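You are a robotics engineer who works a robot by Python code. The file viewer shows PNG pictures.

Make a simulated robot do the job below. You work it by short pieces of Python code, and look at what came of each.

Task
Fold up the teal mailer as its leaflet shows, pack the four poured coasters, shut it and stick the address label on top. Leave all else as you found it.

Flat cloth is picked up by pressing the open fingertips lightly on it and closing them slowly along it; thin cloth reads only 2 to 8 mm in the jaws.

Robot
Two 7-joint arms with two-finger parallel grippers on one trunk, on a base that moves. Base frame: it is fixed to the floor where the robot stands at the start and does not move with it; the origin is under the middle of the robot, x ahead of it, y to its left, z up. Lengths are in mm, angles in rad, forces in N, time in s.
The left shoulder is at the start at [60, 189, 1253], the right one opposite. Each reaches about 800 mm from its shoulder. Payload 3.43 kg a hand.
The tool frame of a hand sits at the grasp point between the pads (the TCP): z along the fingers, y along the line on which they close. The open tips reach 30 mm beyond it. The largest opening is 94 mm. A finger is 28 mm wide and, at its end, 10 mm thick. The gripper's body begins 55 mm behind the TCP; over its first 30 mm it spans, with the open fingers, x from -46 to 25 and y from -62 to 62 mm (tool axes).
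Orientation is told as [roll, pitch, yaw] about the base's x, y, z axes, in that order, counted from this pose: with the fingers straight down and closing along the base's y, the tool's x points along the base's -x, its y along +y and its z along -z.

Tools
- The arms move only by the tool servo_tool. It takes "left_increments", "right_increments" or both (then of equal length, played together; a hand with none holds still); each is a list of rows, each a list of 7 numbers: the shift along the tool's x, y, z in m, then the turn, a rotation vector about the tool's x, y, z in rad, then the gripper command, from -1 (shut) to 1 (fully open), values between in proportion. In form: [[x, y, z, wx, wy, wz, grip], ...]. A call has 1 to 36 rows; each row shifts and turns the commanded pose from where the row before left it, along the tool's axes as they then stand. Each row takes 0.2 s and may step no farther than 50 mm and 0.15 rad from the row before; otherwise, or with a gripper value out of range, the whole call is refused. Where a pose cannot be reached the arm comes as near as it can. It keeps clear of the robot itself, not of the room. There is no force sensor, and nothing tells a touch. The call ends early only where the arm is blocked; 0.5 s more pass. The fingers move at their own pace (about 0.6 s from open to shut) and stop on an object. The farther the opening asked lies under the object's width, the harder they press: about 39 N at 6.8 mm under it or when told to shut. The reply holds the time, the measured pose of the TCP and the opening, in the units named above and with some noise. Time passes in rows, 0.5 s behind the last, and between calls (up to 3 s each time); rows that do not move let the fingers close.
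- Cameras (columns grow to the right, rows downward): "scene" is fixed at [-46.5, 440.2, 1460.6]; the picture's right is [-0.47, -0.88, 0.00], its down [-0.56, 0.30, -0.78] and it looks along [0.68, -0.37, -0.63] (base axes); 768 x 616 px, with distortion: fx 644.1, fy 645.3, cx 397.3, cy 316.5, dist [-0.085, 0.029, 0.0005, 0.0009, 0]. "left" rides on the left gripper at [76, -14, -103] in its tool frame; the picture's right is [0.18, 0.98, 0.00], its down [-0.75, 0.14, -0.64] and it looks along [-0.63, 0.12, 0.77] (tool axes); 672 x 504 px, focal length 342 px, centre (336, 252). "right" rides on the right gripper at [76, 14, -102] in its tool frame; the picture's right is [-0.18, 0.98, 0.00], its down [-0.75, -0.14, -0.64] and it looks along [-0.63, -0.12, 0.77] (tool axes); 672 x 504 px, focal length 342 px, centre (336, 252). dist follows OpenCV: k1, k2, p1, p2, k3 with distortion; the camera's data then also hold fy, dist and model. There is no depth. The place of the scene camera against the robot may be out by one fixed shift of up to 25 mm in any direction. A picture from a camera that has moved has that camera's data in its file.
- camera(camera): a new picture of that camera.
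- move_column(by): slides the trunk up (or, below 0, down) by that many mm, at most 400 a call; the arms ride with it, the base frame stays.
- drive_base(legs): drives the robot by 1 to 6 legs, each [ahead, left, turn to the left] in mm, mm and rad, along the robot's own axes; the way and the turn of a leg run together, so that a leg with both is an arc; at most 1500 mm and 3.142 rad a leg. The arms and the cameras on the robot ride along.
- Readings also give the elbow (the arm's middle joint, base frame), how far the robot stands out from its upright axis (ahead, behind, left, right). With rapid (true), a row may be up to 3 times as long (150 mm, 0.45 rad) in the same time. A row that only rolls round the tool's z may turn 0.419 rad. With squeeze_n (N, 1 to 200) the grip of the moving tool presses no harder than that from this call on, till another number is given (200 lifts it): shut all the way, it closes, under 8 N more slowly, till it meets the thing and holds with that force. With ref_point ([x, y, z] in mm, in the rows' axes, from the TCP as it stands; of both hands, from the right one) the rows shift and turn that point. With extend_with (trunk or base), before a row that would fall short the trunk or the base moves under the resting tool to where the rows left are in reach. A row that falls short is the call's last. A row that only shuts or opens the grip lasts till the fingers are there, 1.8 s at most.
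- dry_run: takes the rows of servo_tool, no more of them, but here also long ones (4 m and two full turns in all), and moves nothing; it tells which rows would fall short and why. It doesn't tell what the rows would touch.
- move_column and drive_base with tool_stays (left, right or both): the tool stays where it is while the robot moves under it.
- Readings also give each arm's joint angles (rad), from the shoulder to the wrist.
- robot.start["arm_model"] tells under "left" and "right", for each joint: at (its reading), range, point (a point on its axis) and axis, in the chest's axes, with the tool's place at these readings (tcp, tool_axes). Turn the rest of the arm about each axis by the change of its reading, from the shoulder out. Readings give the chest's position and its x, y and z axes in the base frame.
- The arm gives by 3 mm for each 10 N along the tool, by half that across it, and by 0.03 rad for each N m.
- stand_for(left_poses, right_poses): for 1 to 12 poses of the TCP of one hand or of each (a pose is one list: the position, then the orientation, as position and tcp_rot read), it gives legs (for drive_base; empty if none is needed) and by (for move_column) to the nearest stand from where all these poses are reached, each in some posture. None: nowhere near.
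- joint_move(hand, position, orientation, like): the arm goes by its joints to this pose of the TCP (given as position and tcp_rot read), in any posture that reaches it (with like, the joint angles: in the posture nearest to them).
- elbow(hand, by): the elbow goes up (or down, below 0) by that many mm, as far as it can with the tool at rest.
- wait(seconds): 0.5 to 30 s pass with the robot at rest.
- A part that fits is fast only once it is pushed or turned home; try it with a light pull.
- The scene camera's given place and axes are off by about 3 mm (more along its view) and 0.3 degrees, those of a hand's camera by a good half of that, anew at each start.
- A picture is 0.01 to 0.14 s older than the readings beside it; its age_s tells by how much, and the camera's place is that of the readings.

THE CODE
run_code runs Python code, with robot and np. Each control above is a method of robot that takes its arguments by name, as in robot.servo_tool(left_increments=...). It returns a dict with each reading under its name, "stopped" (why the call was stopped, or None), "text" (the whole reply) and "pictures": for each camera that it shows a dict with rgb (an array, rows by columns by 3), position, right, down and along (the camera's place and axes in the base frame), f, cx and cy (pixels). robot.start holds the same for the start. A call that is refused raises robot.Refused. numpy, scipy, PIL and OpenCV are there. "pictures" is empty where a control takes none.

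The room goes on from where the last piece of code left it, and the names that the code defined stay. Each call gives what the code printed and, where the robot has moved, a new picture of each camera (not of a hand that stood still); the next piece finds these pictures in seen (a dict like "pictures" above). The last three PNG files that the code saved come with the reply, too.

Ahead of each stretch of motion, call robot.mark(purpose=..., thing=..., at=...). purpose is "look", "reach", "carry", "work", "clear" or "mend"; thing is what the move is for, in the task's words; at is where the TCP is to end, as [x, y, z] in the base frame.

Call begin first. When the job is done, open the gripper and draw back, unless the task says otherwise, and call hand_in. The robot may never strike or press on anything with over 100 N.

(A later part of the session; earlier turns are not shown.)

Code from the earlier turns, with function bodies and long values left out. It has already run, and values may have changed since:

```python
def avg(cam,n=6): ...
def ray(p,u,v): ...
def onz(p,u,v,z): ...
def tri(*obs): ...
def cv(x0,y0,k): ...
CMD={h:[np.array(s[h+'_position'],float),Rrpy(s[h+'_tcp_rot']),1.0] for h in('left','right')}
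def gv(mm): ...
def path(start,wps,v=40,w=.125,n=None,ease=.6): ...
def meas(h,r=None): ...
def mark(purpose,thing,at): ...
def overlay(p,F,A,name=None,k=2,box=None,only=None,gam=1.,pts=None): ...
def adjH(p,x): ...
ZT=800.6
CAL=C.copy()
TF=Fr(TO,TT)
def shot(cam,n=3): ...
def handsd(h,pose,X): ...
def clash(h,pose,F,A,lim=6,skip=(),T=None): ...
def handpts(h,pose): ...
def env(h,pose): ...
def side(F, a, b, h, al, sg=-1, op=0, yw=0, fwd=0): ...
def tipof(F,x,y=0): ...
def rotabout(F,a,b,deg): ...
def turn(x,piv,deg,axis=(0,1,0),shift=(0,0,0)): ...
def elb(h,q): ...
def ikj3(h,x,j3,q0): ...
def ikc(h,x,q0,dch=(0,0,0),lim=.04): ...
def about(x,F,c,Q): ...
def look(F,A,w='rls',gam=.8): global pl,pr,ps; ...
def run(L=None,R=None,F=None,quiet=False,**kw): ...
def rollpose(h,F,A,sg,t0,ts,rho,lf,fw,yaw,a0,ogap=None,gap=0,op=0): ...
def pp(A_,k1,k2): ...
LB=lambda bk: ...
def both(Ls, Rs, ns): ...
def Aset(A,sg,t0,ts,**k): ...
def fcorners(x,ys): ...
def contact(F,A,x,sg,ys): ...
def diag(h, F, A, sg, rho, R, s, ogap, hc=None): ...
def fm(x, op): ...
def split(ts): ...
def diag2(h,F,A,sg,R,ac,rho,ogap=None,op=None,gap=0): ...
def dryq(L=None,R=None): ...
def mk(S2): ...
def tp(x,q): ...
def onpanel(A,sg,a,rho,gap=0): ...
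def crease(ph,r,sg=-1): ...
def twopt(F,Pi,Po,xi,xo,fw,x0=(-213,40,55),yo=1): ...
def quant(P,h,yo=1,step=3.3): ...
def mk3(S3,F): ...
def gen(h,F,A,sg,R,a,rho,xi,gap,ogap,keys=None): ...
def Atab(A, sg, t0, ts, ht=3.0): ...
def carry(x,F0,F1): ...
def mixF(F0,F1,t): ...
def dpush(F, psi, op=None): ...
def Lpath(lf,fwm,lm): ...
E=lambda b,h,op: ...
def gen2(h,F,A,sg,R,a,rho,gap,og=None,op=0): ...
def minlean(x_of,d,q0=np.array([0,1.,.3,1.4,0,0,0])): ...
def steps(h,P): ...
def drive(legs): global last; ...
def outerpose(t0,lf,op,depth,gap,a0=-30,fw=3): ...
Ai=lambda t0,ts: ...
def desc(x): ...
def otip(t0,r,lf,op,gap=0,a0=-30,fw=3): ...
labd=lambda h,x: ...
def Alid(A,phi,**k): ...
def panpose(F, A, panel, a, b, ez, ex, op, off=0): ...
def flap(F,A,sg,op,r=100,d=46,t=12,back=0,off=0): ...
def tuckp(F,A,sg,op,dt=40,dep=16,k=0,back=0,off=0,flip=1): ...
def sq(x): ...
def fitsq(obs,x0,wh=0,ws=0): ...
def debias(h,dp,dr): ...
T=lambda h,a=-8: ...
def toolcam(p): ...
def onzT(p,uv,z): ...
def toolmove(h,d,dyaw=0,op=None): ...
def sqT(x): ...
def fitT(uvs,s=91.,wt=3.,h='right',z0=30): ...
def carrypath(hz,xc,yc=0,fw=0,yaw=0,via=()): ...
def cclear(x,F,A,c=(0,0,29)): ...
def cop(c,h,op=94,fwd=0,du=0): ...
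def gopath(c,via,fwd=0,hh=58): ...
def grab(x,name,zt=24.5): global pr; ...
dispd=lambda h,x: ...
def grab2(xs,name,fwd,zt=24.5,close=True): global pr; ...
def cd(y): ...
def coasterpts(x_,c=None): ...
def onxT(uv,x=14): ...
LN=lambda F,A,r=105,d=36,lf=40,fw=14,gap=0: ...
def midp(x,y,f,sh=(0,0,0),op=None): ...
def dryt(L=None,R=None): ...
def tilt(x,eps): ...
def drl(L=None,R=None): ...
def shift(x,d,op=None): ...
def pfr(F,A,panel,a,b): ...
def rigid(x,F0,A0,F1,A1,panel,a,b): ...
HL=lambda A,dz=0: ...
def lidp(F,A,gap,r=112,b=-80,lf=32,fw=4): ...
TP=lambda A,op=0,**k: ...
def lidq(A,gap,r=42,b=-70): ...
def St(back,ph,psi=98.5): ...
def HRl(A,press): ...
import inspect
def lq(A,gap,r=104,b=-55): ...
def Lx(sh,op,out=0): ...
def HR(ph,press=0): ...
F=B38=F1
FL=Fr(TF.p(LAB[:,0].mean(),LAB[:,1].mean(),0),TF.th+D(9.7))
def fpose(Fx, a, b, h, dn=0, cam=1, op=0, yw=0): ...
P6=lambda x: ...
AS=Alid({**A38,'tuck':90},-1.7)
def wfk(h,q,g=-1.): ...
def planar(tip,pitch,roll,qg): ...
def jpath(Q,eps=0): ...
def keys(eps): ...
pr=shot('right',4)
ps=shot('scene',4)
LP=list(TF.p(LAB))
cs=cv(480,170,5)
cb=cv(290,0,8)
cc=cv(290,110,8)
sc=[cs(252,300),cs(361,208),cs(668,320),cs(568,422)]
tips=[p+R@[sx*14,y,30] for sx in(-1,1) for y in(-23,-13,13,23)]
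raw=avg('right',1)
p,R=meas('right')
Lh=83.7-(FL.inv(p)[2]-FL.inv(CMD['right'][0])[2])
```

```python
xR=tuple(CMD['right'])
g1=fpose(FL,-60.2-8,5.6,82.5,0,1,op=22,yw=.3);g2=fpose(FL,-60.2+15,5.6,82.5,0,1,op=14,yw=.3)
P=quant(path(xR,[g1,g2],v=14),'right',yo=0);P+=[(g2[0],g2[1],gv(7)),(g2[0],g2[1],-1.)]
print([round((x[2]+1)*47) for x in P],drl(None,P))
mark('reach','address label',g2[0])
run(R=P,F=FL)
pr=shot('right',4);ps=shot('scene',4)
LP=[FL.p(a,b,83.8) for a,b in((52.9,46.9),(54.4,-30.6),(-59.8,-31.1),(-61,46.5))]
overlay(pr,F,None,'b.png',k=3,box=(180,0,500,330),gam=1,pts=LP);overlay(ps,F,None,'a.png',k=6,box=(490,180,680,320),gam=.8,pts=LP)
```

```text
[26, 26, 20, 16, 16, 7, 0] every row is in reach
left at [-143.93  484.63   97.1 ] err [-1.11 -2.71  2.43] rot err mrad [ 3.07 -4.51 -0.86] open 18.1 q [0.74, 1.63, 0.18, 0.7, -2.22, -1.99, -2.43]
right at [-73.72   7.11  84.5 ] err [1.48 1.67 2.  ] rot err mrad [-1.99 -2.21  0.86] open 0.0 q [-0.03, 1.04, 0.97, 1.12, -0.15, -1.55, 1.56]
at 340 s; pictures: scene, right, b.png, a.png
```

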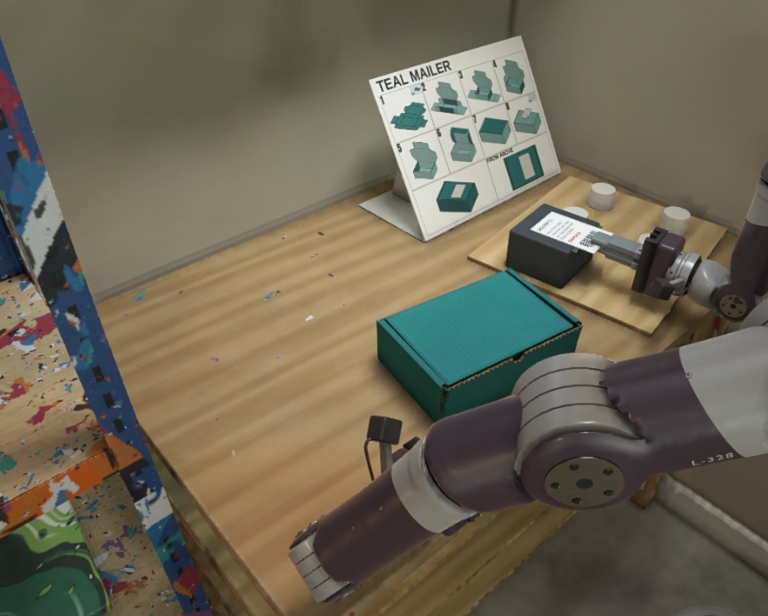

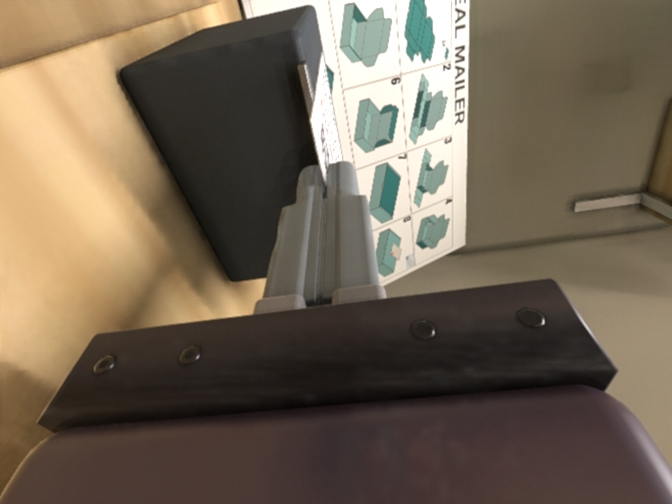

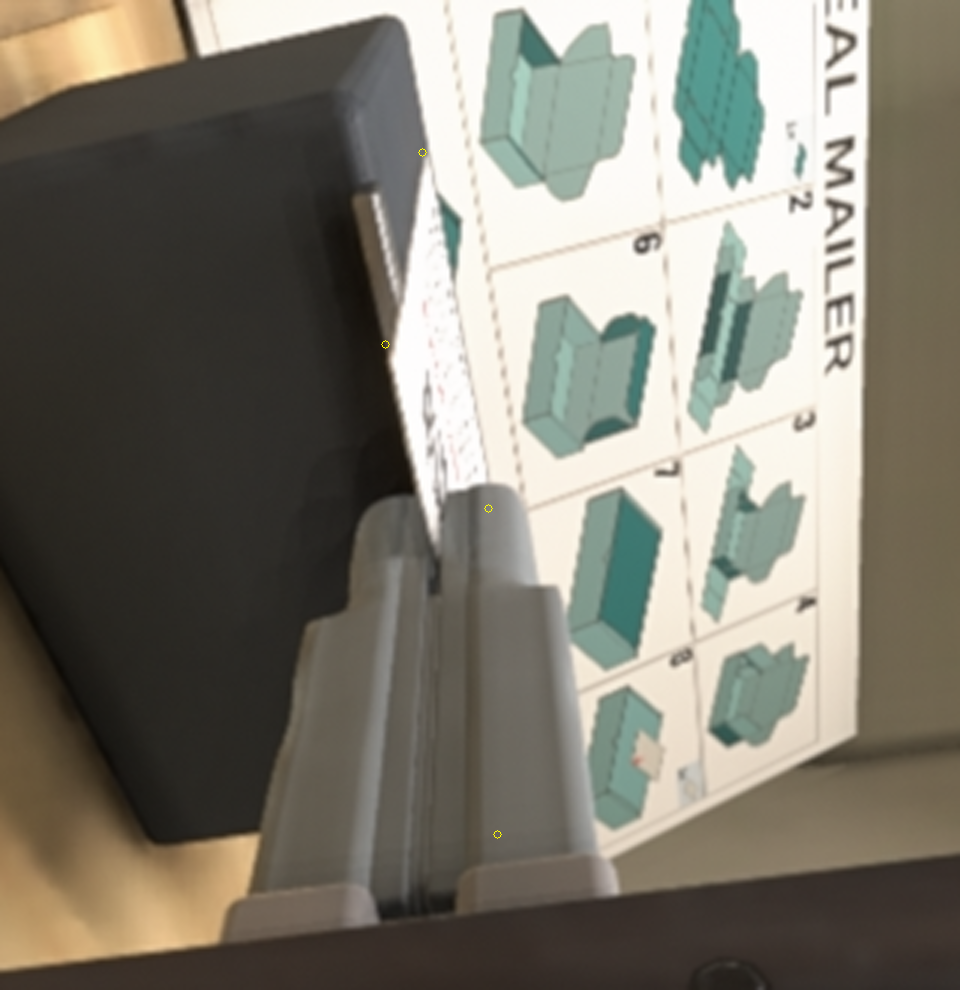

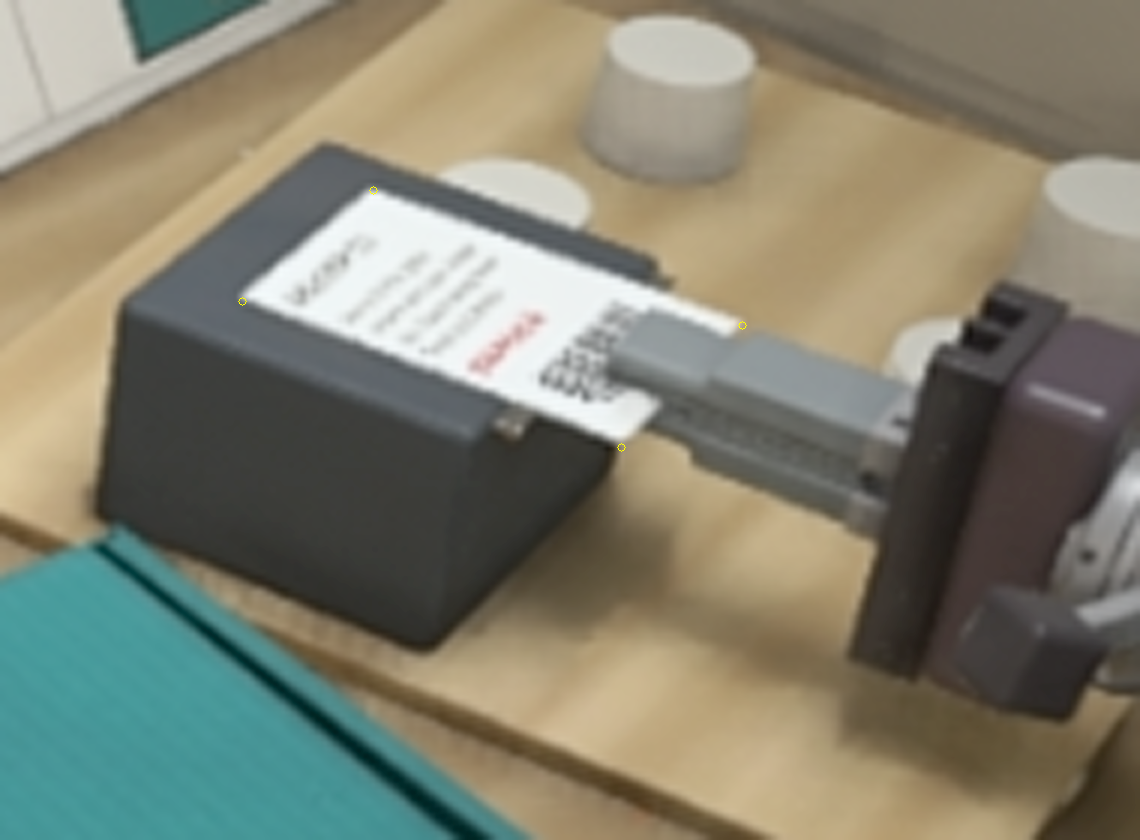

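```python
xR=tuple(CMD['right'])
u1=(xR[0]+FL.R@[-2,0,7],xR[1],-1.);u2=(xR[0]+FL.R@[-12,3,28],xR[1],-1.)
P=path(xR,[u1,u2],v=7)
print(len(P),drl(None,P))
mark('carry','address label',u2[0])
run(R=P,F=FL)
pr=shot('right',4);ps=shot('scene',4)
LT=[xR[1].T@(x-(xR[0]+FL.R@[.5,1.5,1.4])) for x in LP];print(np.round(LT,1))
p,R=meas('right');LW=[p+R@x for x in LT]
overlay(pr,F,None,'b.png',k=3,box=(180,0,500,330),gam=1,pts=LW);overlay(ps,F,None,'a.png',k=6,box=(490,170,680,320),gam=.8,pts=LW)
```

```text
6 every row is in reach
left at [-143.52  484.57   97.1 ] err [-0.7  -2.78  2.43] rot err mrad [ 3.3  -4.55  0.11] open 18.1 q [0.74, 1.63, 0.18, 0.7, -2.22, -1.99, -2.43]
right at [-84.65  10.01 109.7 ] err [ 2.55  1.57 -0.8 ] rot err mrad [-2.02  2.78  0.86] open 0.4 q [-0.03, 0.91, 1.02, 1.23, -0.14, -1.57, 1.56]
[[ 39.3  -0.1 127.8]
 [-38.2  -0.1 128.9]
 [-38.1  -0.1  14.7]
 [ 39.5  -0.1  13.9]]
at 342 s; pictures: scene, right, b.png, a.png
```

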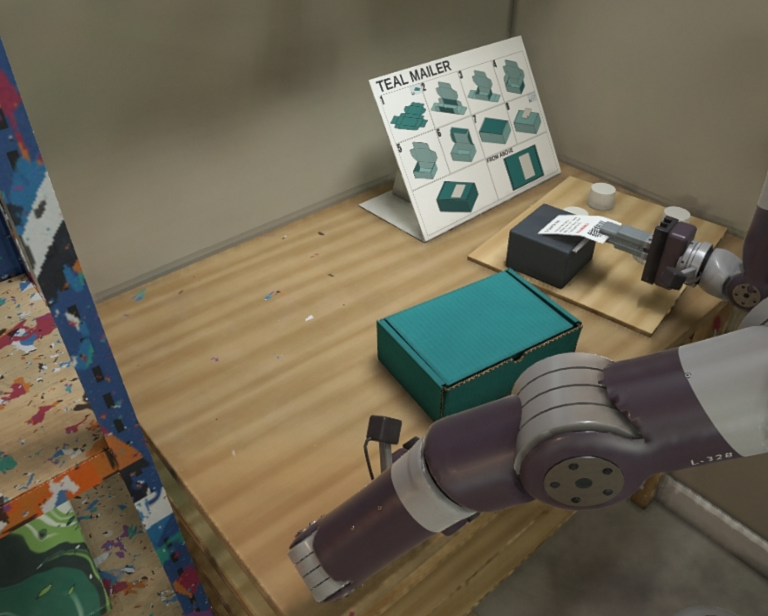

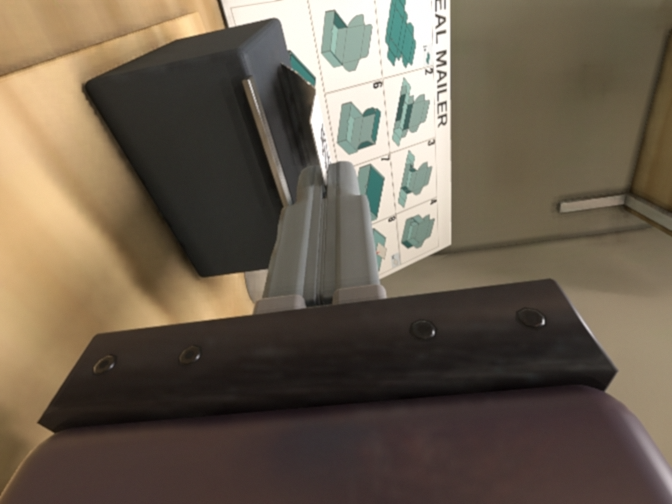

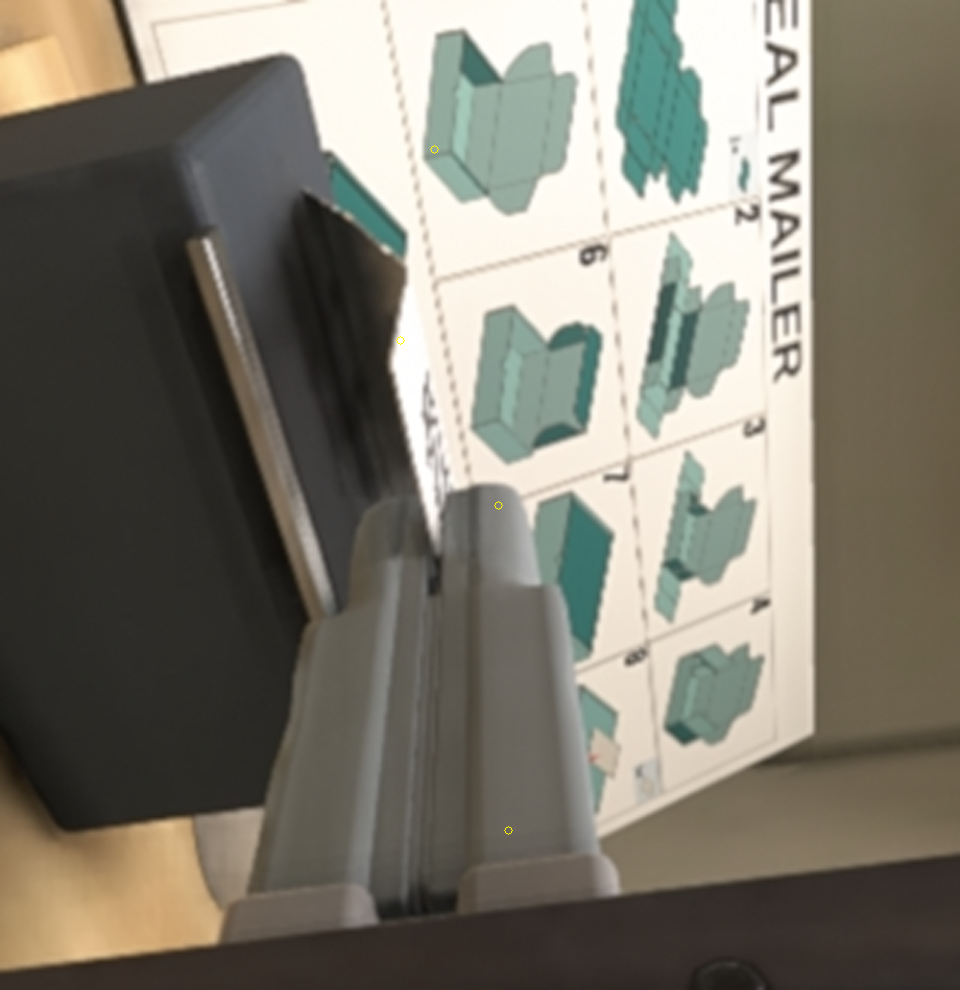

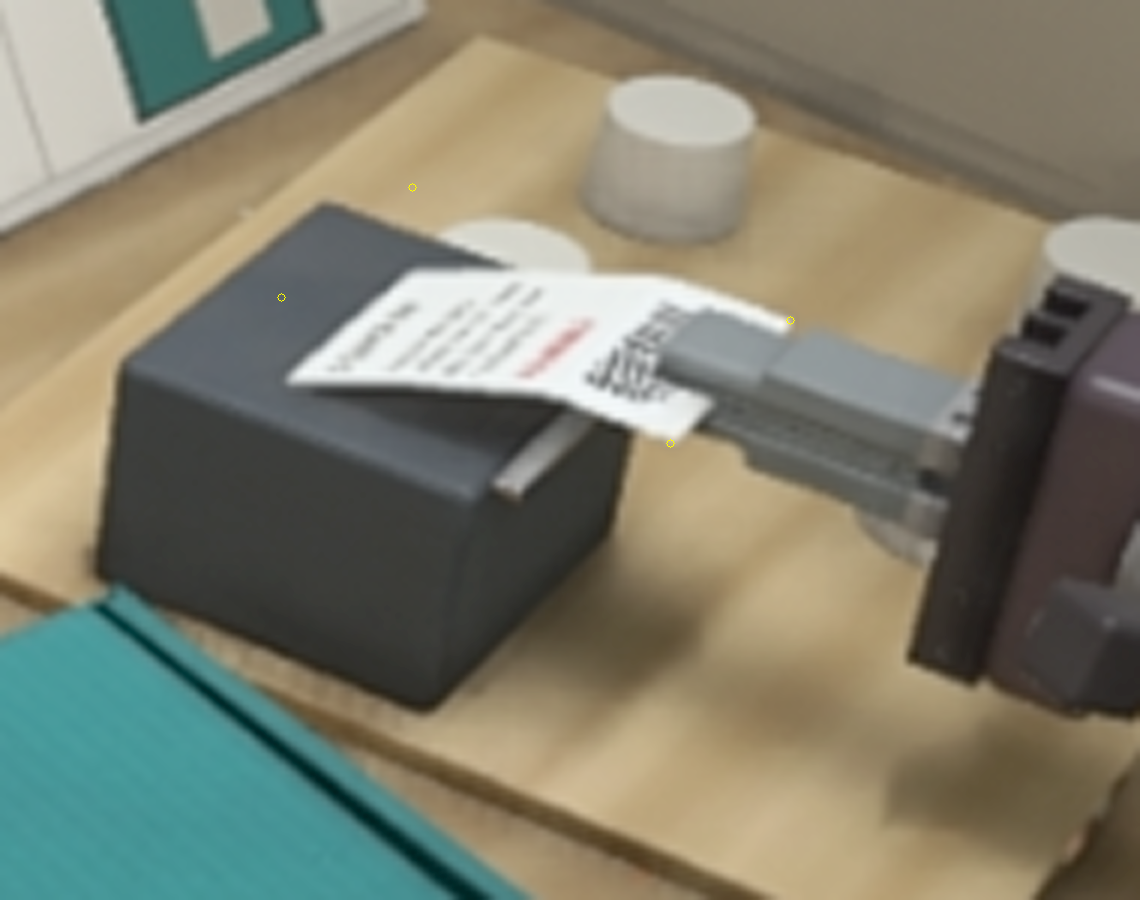

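```python
xR=tuple(CMD['right'])
w1=fpose(FL,-64,28,155,0,1,yw=-2);w2=fpose(TF,160,-575,181,0,1,yw=-1);w3=fpose(F,-28,-22,178,0,1)
P=path(xR,[w1,w2,w3],v=32)
print(len(P),steps('right',P),drl(None,P))
mark('carry','address label',w3[0])
run(R=P,F=F)
pr=shot('right',4);ps=shot('scene',4);pl=shot('left',3)
overlay(pr,F,AS,'b.png',k=3,box=(60,0,460,330),gam=1,only=['lid']);overlay(ps,F,None,'a.png',k=6,box=(400,210,620,400),gam=.9)
```

```text
11 (np.float64(37.3), np.float64(0.041)) every row is in reach
left at [-191.52  142.86   97.  ] err [ 0.35 -2.66  2.33] rot err mrad [ 4.82 -3.22  1.09] open 18.1 q [0.74, 1.62, 0.19, 0.7, -2.22, -1.99, -2.43]
right at [-58.78 -20.35 175.8 ] err [-0.78  1.65 -2.2 ] rot err mrad [-2.    3.8  -0.81] open 0.4 q [-0.93, 1.02, 0.68, 0.98, 1.13, -1.36, 1.14]
at 344 s; pictures: scene, right, b.png, a.png
```

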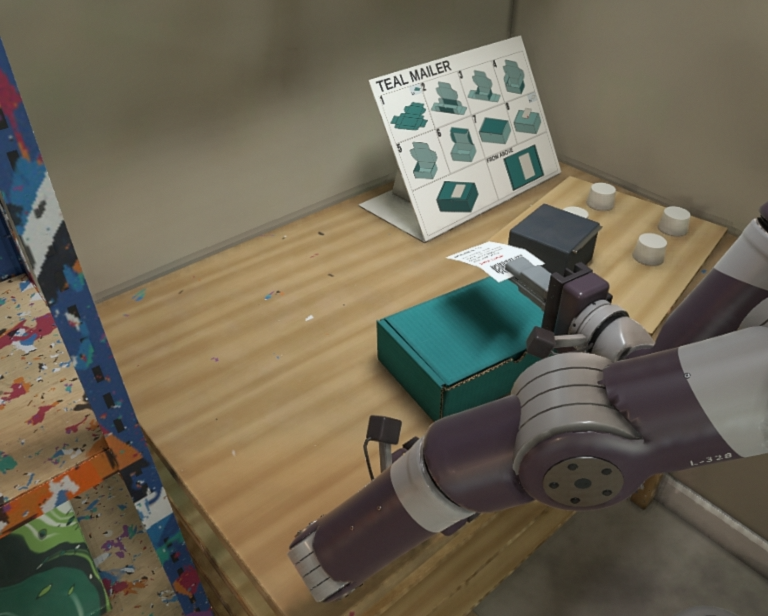

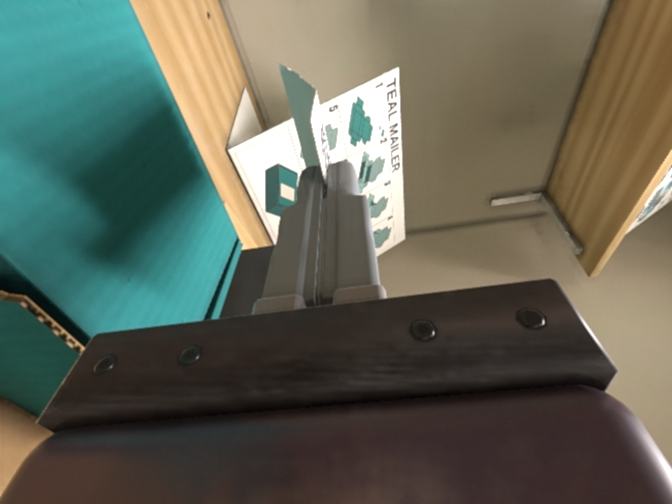

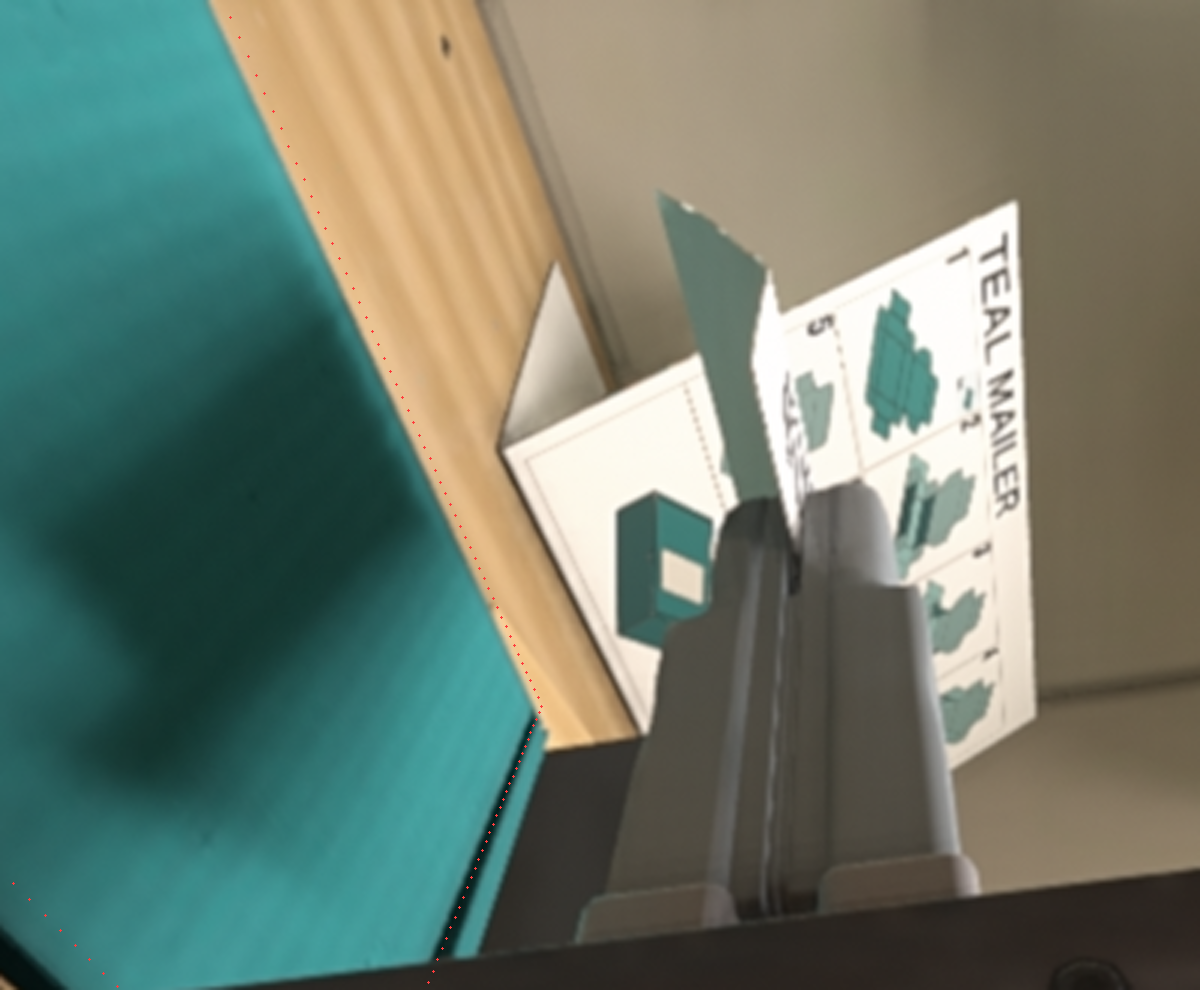

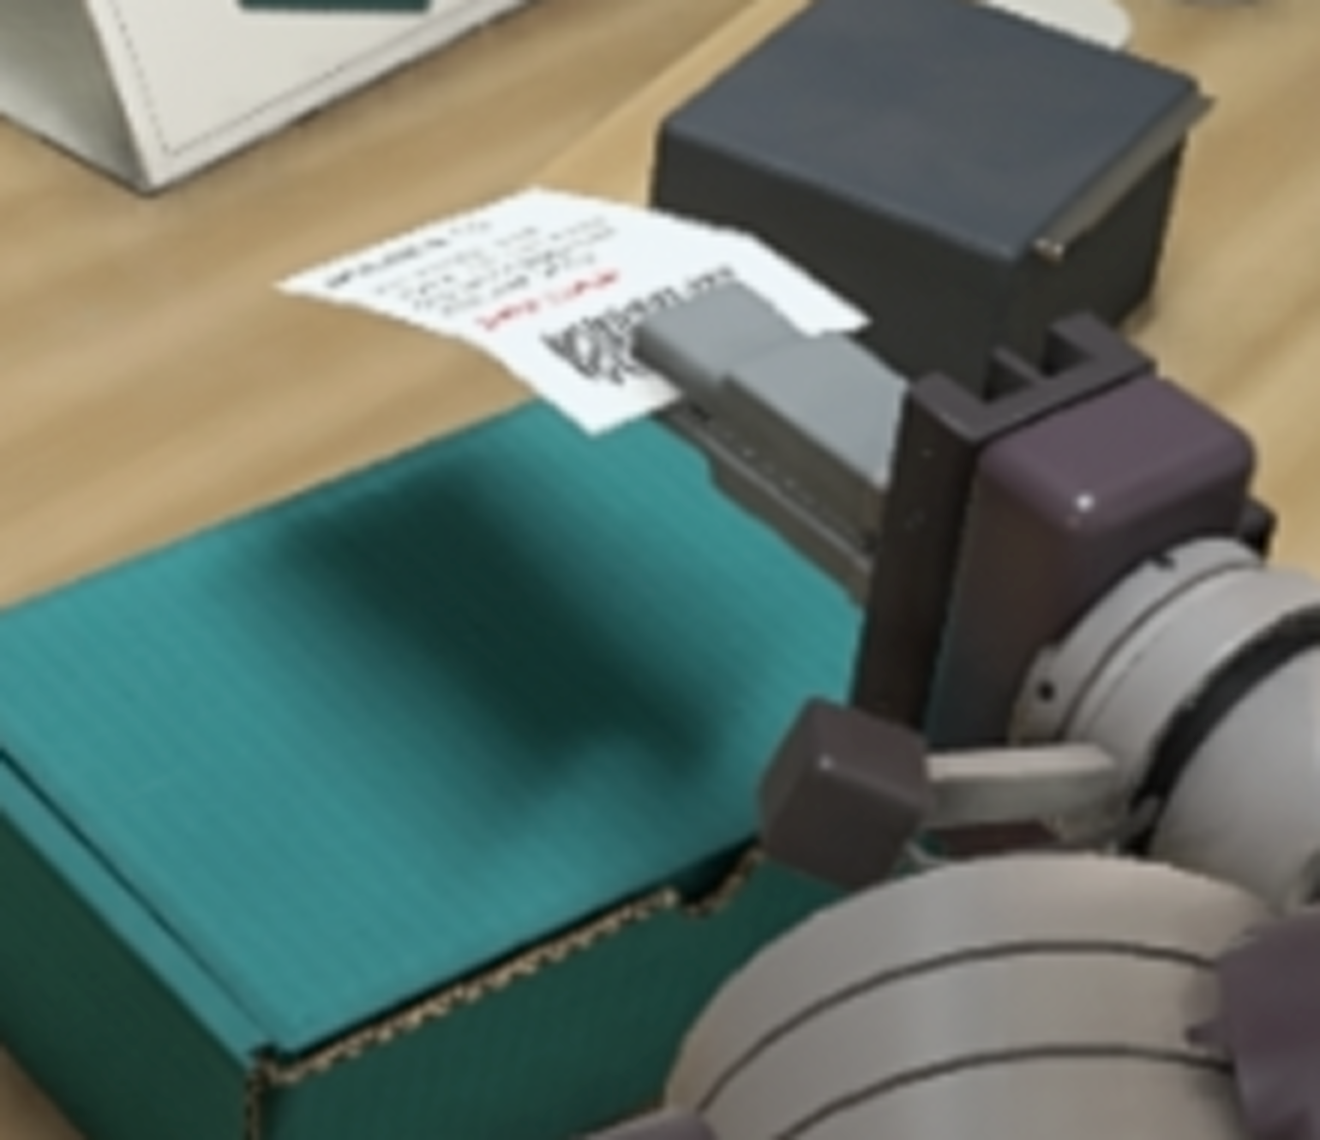

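```python
cs=cv(400,210,6);cb=cv(60,0,3)
p,R=meas('right')
C={}
for nm,s,r_ in(('near left',cs(595,437),cb(752,355)),('hinge left',cs(485,350),cb(767,268)),('far left',cs(274,287),cb(658,192))):
    X,e=tri((ps,*s),(pr,*r_));C[nm]=X;print(nm,F.inv(X),e,'tool',R.T@(X-p))
for nm,s,z in(('far right',cs(537,187),C['far left'][2]),('near right',cs(872,322),C['near left'][2]),('hinge right',cs(752,237),C['hinge left'][2])):
    X=onz(ps,*s,z);C[nm]=X;print(nm,F.inv(X),'tool',R.T@(X-p))
overlay(ps,F,AS,'a.png',k=6,box=(365,260,585,430),gam=.8,only=['lid','outL','front'])
overlay(pl,F,AS,'c.png',k=3,box=(0,0,400,280),gam=.7,only=['lid','front','outL','outR'])
```

```text
near left [-47.19  17.99 175.81] [0.9, 0.9] tool [38.35  0.13 11.56]
hinge left [-10.04  17.46 175.29] [0.8, 0.8] tool [37.85 -0.25 48.71]
far left [ 64.64  17.16 148.83] [0.2, 0.2] tool [ 37.67 -26.43 123.49]
far right [ 66.54 -60.65 148.83] tool [-40.15 -26.58 125.45]
near right [-45.54 -60.19 175.81] tool [-39.83  -0.02  13.27]
hinge right [ -6.12 -60.57 175.29] tool [-40.17  -0.39  52.69]
at 344 s; pictures: a.png, c.png
```

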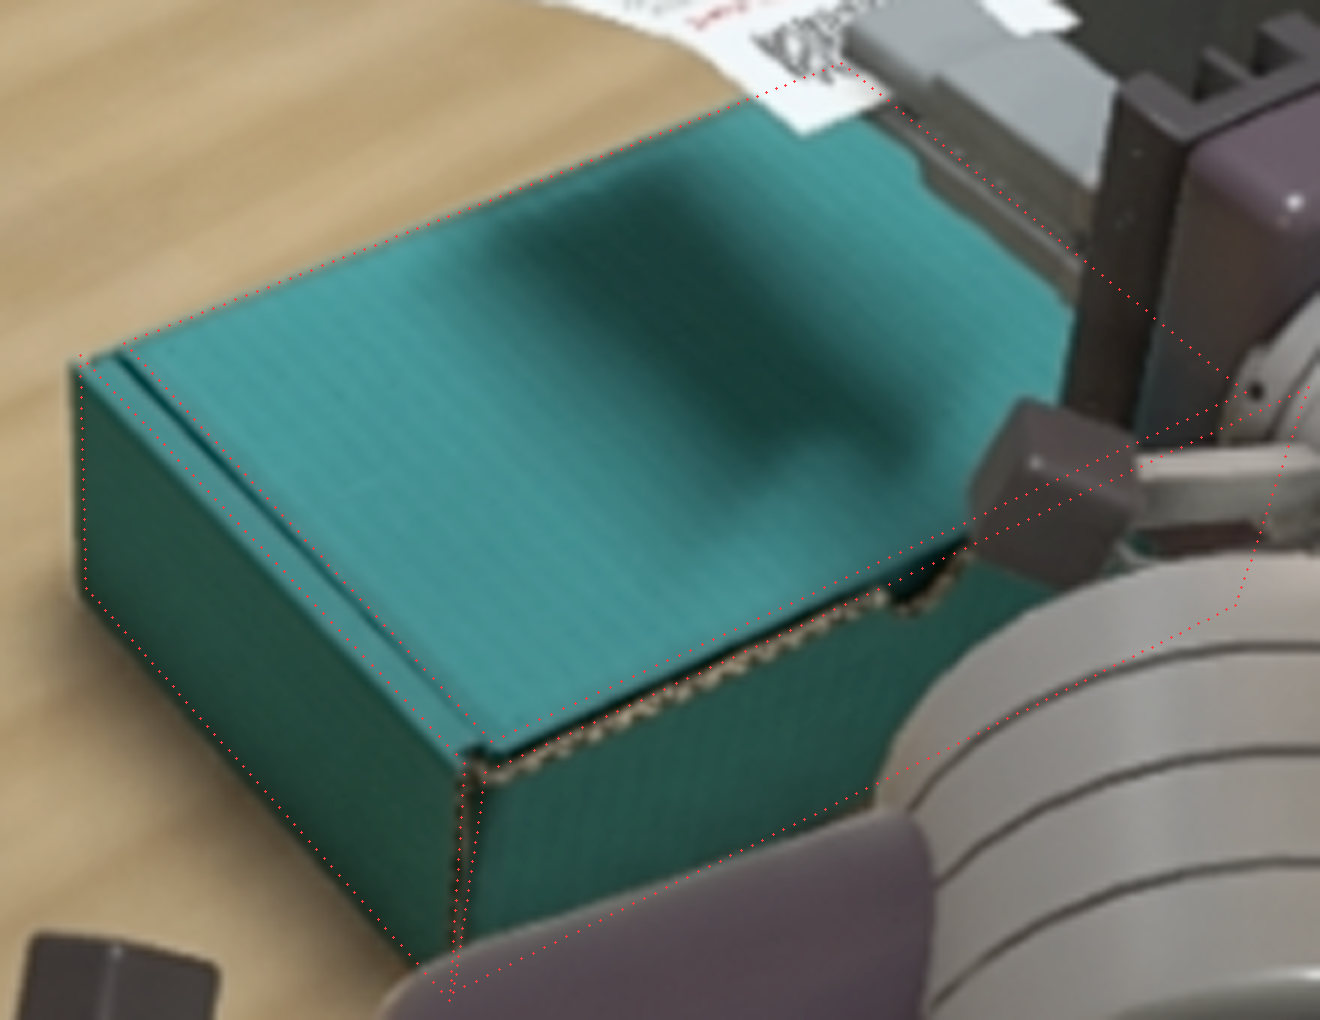

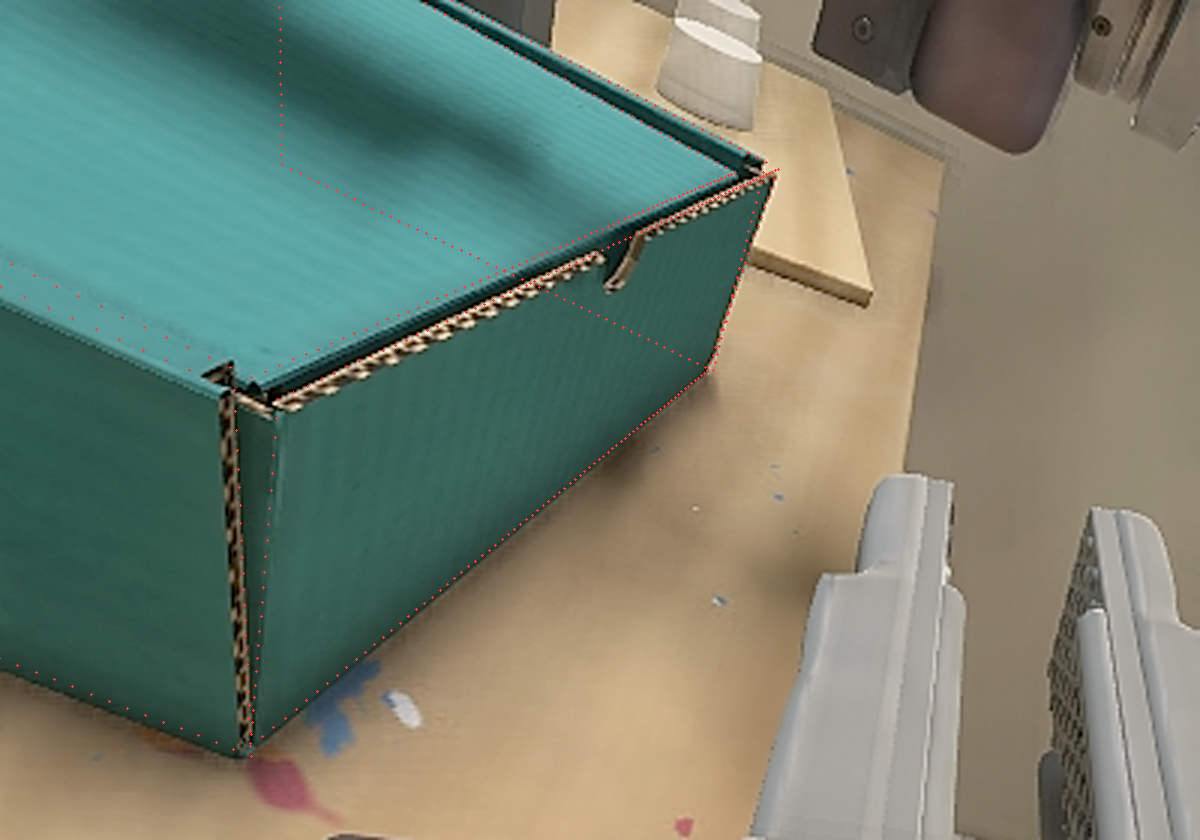

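```python
xR=tuple(CMD['right']);xL=tuple(CMD['left'])
r1=fpose(F,-36.5,-21,112,0,1);r2=fpose(F,-37,-21,101.5,0,1);r3=fpose(F,-38.3,-21,94,6,1);r4=fpose(F,-39.8,-21,88,12,1)
PR=path(xR,[r1],v=22)+path(r1,[r2,r3,r4],v=6,w=.05)[0:]
def Lp(a,b,h,op=0,al=52,yw=45): return side(F,a,b,h,al,sg=1,op=op,yw=yw)
l1=Lp(-130,150,118,op=14,al=14,yw=10);l2=Lp(-40,118,132,op=6,al=34,yw=28);l3=Lp(25,40,112)
PL=quant(path(xL,[l1,l2,l3],v=40,w=.11),'left',yo=0);PL[-1]=l3
print(len(PR),len(PL),steps('left',PL),(F.R.T@l3[1]).round(2))
n=max(len(PR),len(PL));PR=PR+[PR[-1]]*(n-len(PR));PL=PL+[PL[-1]]*(n-len(PL))
def hh(xl,xr): 
    return int(min(min(d.min() for d in handsd('left',xl,handpts('right',xr)).values()),min(d.min() for d in handsd('right',xr,handpts('left',xl)).values())))
for a,b in zip(PL,PR): print(tipof(F,a),round((a[2]+1)*47),clash('left',a,F,AS,lim=15),env('left',a),'|',tipof(F,b),clash('right',b,F,AS,lim=8),hh(a,b))
l4=Lp(38,-21,90);l5=Lp(38,-21,78);print(hh(l4,r4),hh(l5,r4))
print(drl(PL+path(l3,[l4,l5]),PR))
```

```text
12 13 (np.float64(28.7), np.float64(0.109)) [[ 0.56 -0.71  0.44]
 [-0.56 -0.71 -0.44]
 [ 0.62 -0.   -0.79]]
[-180.  123.   98.] 18 [] (50, 394, 205) | [-29. -22. 171.] [] 61
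[-166.  136.  105.] 18 [] (64, 397, 189) | [-31. -22. 154.] [] 54
[-147.  147.  113.] 18 [] (80, 398, 173) | [-33. -21. 136.] [] 56
[-128.  150.  118.] 14 [] (94, 393, 159) | [-36. -21. 119.] [] 60
[-107.  147.  124.] 14 [] (107, 382, 158) | [-37. -21. 112.] [] 64
[-86. 140. 128.] 10 [] (115, 369, 158) | [-37. -21. 109.] [] 75
[-64. 131. 132.] 10 [] (119, 353, 160) | [-37. -21. 103.] [] 89
[-44. 120. 132.] 6 [] (120, 335, 168) | [-37. -21.  99.] [] 89
[-26. 108. 130.] 6 [] (118, 315, 179) | [-38. -21.  95.] [] 79
[ -9.  91. 126.] 6 [] (115, 292, 198) | [-39. -21.  92.] [] 69
[  7.  69. 121.] 2 [] (111, 267, 226) | [-39. -21.  89.] [('F-', 'front', 7)] 68
[ 19.  50. 115.] 2 [] (106, 244, 252) | [-40. -21.  88.] [('F-', 'front', 7), ('f-', 'lid', 8)] 71
[ 25.  40. 112.] 0 [] (103, 233, 267) | [-40. -21.  88.] [('F-', 'front', 7), ('f-', 'lid', 8)] 65
33 23
every row is in reach
at 344 s; pictures: scene
```

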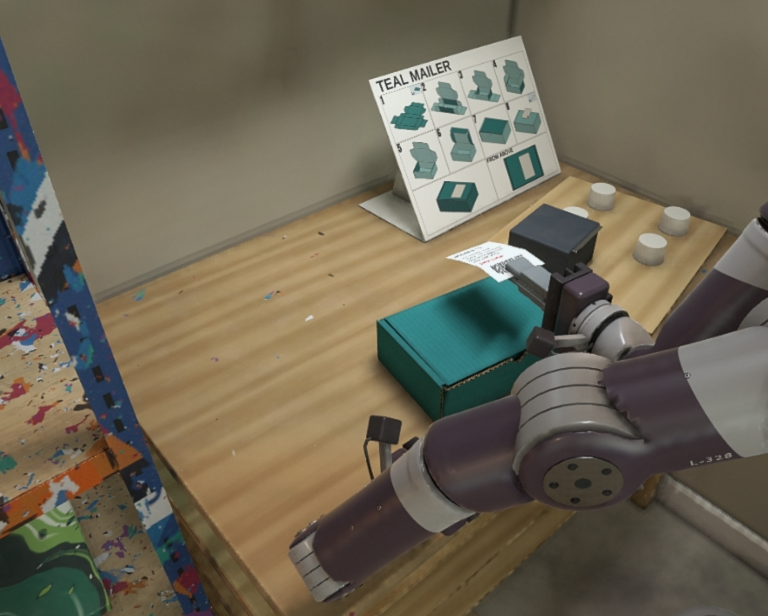

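```python
l3=Lp(28,40,110,al=54,yw=36)
PL=quant(path(xL,[l1,l2,l3],v=40,w=.11),'left',yo=0);PL[-1]=l3
PR=path(xR,[r1,r2,r3,r4],v=17,w=.045)
PR=[fpose(F,a,-21.3,h,t,1) for a,h,t in((-29,172,0),(-31,158,0),(-33.5,141,0),(-35.5,126,0),(-36.5,115,0),(-36.7,108,0),(-36.9,103.5,0),(-37.2,100,1),(-37.8,96.5,3.5),(-38.5,93,6.5),(-39.3,90,9.5),(-39.8,88,12))]
n=max(len(PR),len(PL));PR=PR+[PR[-1]]*(n-len(PR));PL=PL+[PL[-1]]*(n-len(PL))
l5=Lp(38,-21,78,al=54,yw=36);print([hh(a,b) for a,b in zip(PL,PR)],hh(l5,PR[-1]))
t=drl(PL+path(l3,[l5]),PR);print(t);assert 'every row' in t
mark('carry','address label',PR[-1][0])
run(L=PL,R=PR,F=F)
look(F,AS,'')
TG=[F.p(a,b,75.7+(a-76)*.03) for a,b in((58,18),(58,-60),(-58,-60),(-58,18))]
overlay(pr,F,None,'b.png',k=3,box=(160,0,480,330),gam=.9,pts=TG);overlay(pl,F,AS,'c.png',k=2,gam=.9,pts=TG,only=['lid'])
```

```text
[61, 56, 57, 60, 65, 78, 92, 87, 80, 78, 73, 71] 29
every row is in reach
left at [ 20.46  53.59 137.5 ] err [ 2.83 -0.68  3.23] rot err mrad [ 8.71 -4.71 -1.27] open 0.0 q [0.22, 0.99, 0.31, 1.06, -2.26, -0.83, -1.96]
right at [-68.63 -20.82  93.2 ] err [ 0.52  0.48 -1.04] rot err mrad [-4.01  3.35  4.19] open 0.4 q [-0.94, 1.15, 0.65, 0.91, 1.22, -1.19, 1.14]
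at 347 s; pictures: scene, right, left, b.png, c.png
```

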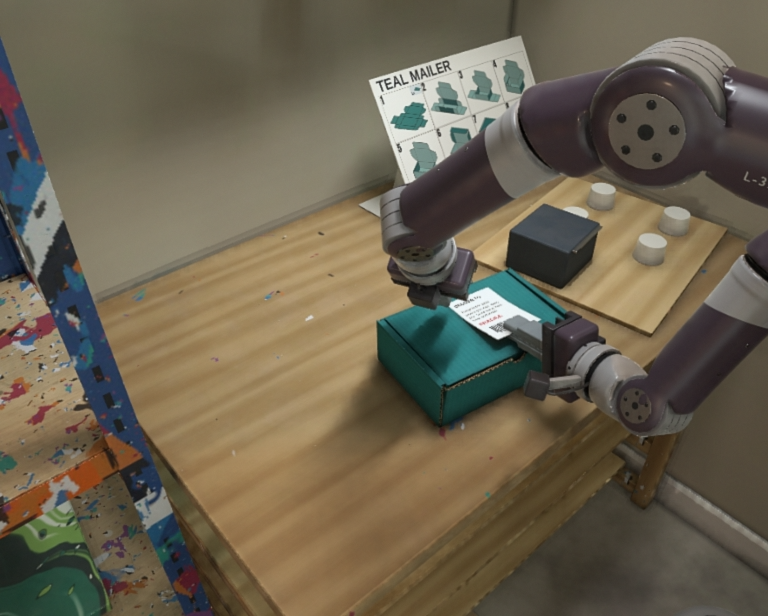

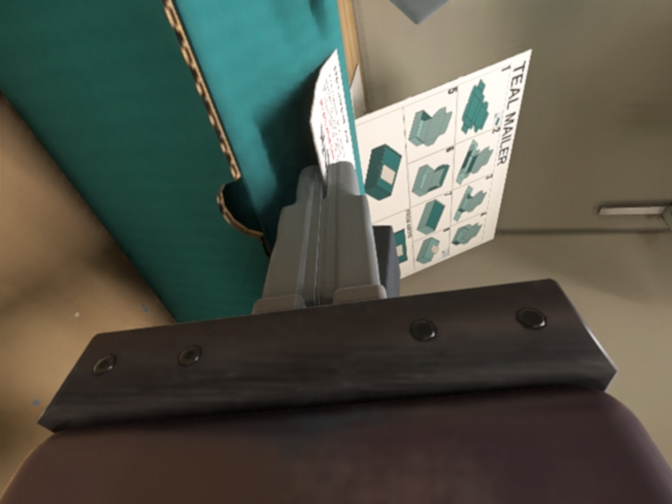

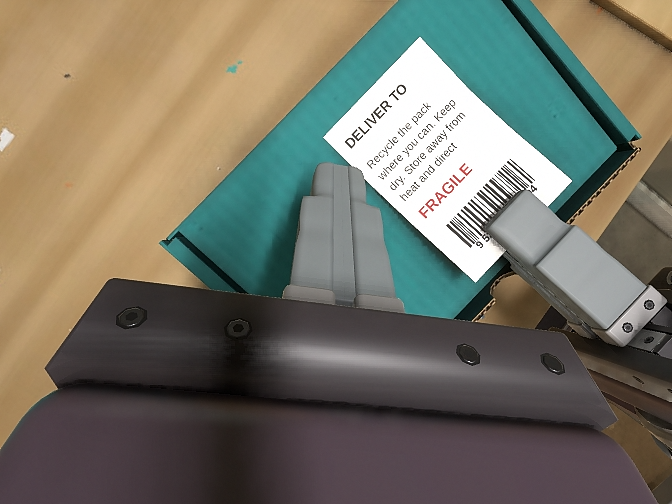

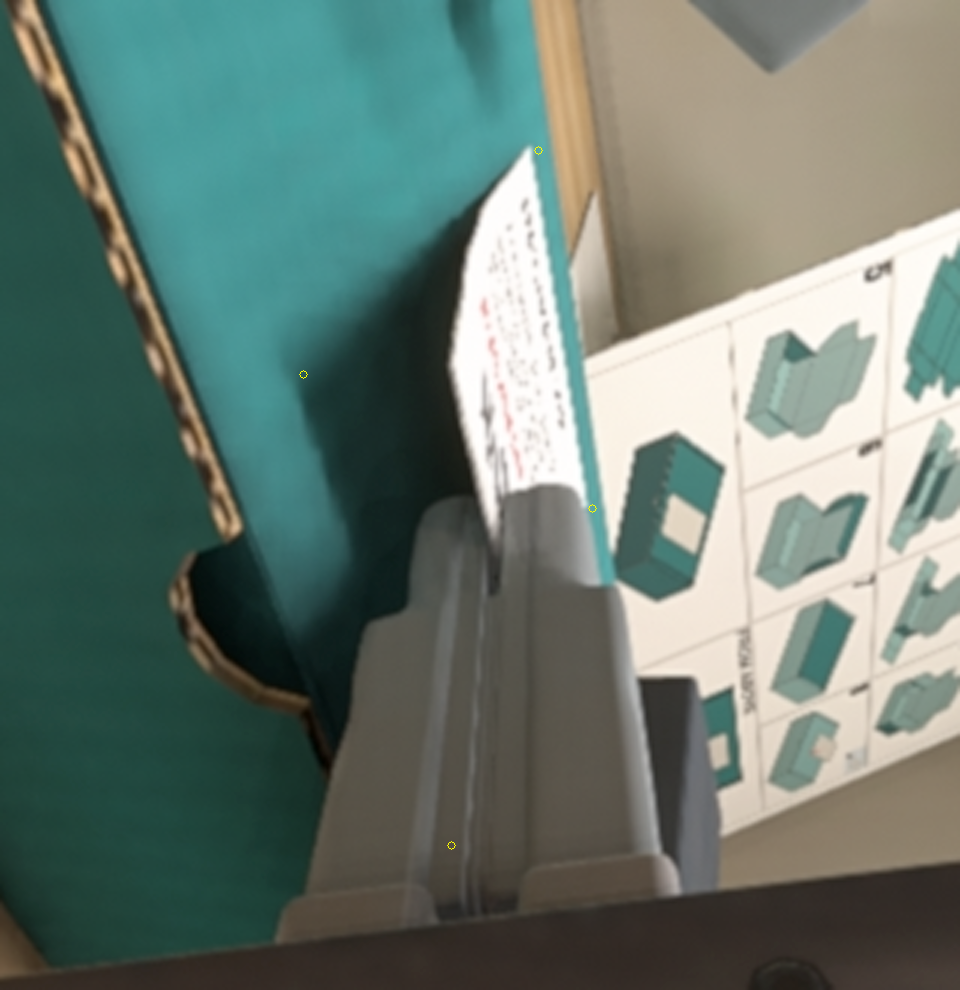

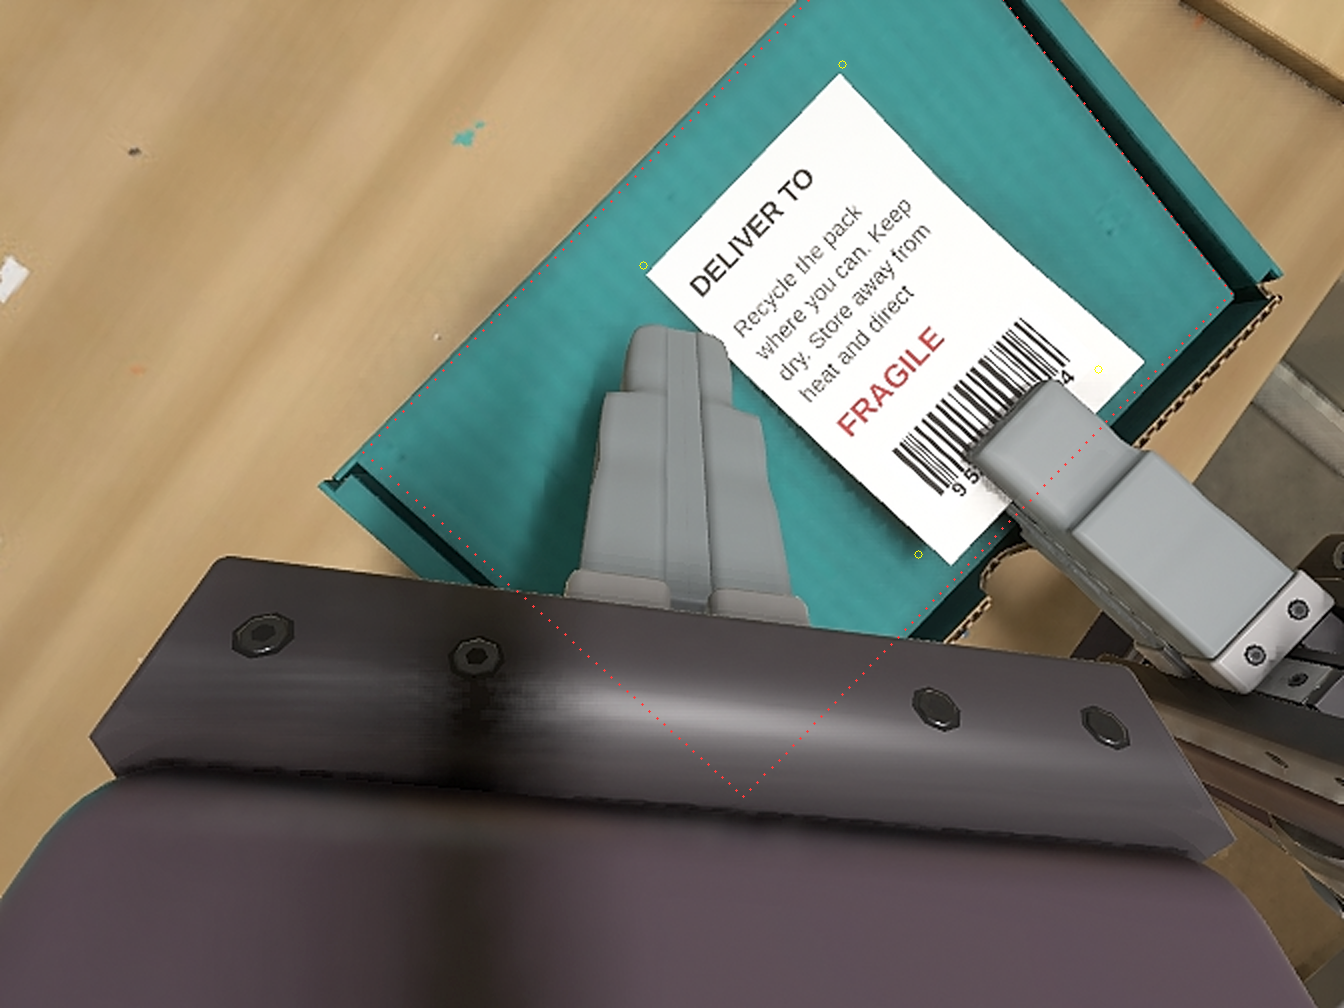

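```python
CMD['left'][0]=CMD['left'][0]+F.R@np.array([1.2,-1.7,2.6])
xL=tuple(CMD['left'])
def Lq(a,gap,b=-21):
    x=Lp(0,0,0,al=54,yw=36);c=F.R.T@(x[1]@[-14,0,0])
    return Lp(a-c[0],b-c[1],75.7+(a-76)*.03+.5-c[2]+gap,al=54,yw=36)
P=path(xL,[Lq(38,14,b=-16),Lq(39,5)],v=24)+[Lq(39,.5),Lq(39,-2.5),Lq(39,-3.5),Lq(39,-3.5)]
print([tipof(F,x).tolist() for x in P],hh(P[-1],tuple(CMD['right'])),drl(P))
mark('work','address label',P[-1][0])
run(L=P,F=F)
look(F,AS,'')
overlay(pr,F,None,'b.png',k=4,box=(220,0,460,240),gam=.9,pts=TG);overlay(pl,F,AS,'c.png',k=2,gam=.9,pts=TG,only=['lid'])
```

```text
[[32.0, 28.0, 112.0], [38.0, 5.0, 110.0], [42.0, -13.0, 104.0], [45.0, -26.0, 96.0], [46.0, -30.0, 88.0], [46.0, -30.0, 84.0], [46.0, -30.0, 81.0], [46.0, -30.0, 80.0], [46.0, -30.0, 80.0]] 33 every row is in reach
left at [ 34.39 -14.56 107.4 ] err [-0.9   1.34  3.31] rot err mrad [ 2.77 -4.99  0.4 ] open 0.0 q [0.08, 1.03, 0.35, 1.03, -2.16, -0.72, -1.95]
right at [-68.53 -20.82  93.6 ] err [ 0.62  0.48 -0.64] rot err mrad [-2.    0.35  4.19] open 0.4 q [-0.94, 1.16, 0.65, 0.9, 1.22, -1.18, 1.14]
at 349 s; pictures: scene, left, b.png, c.png
```

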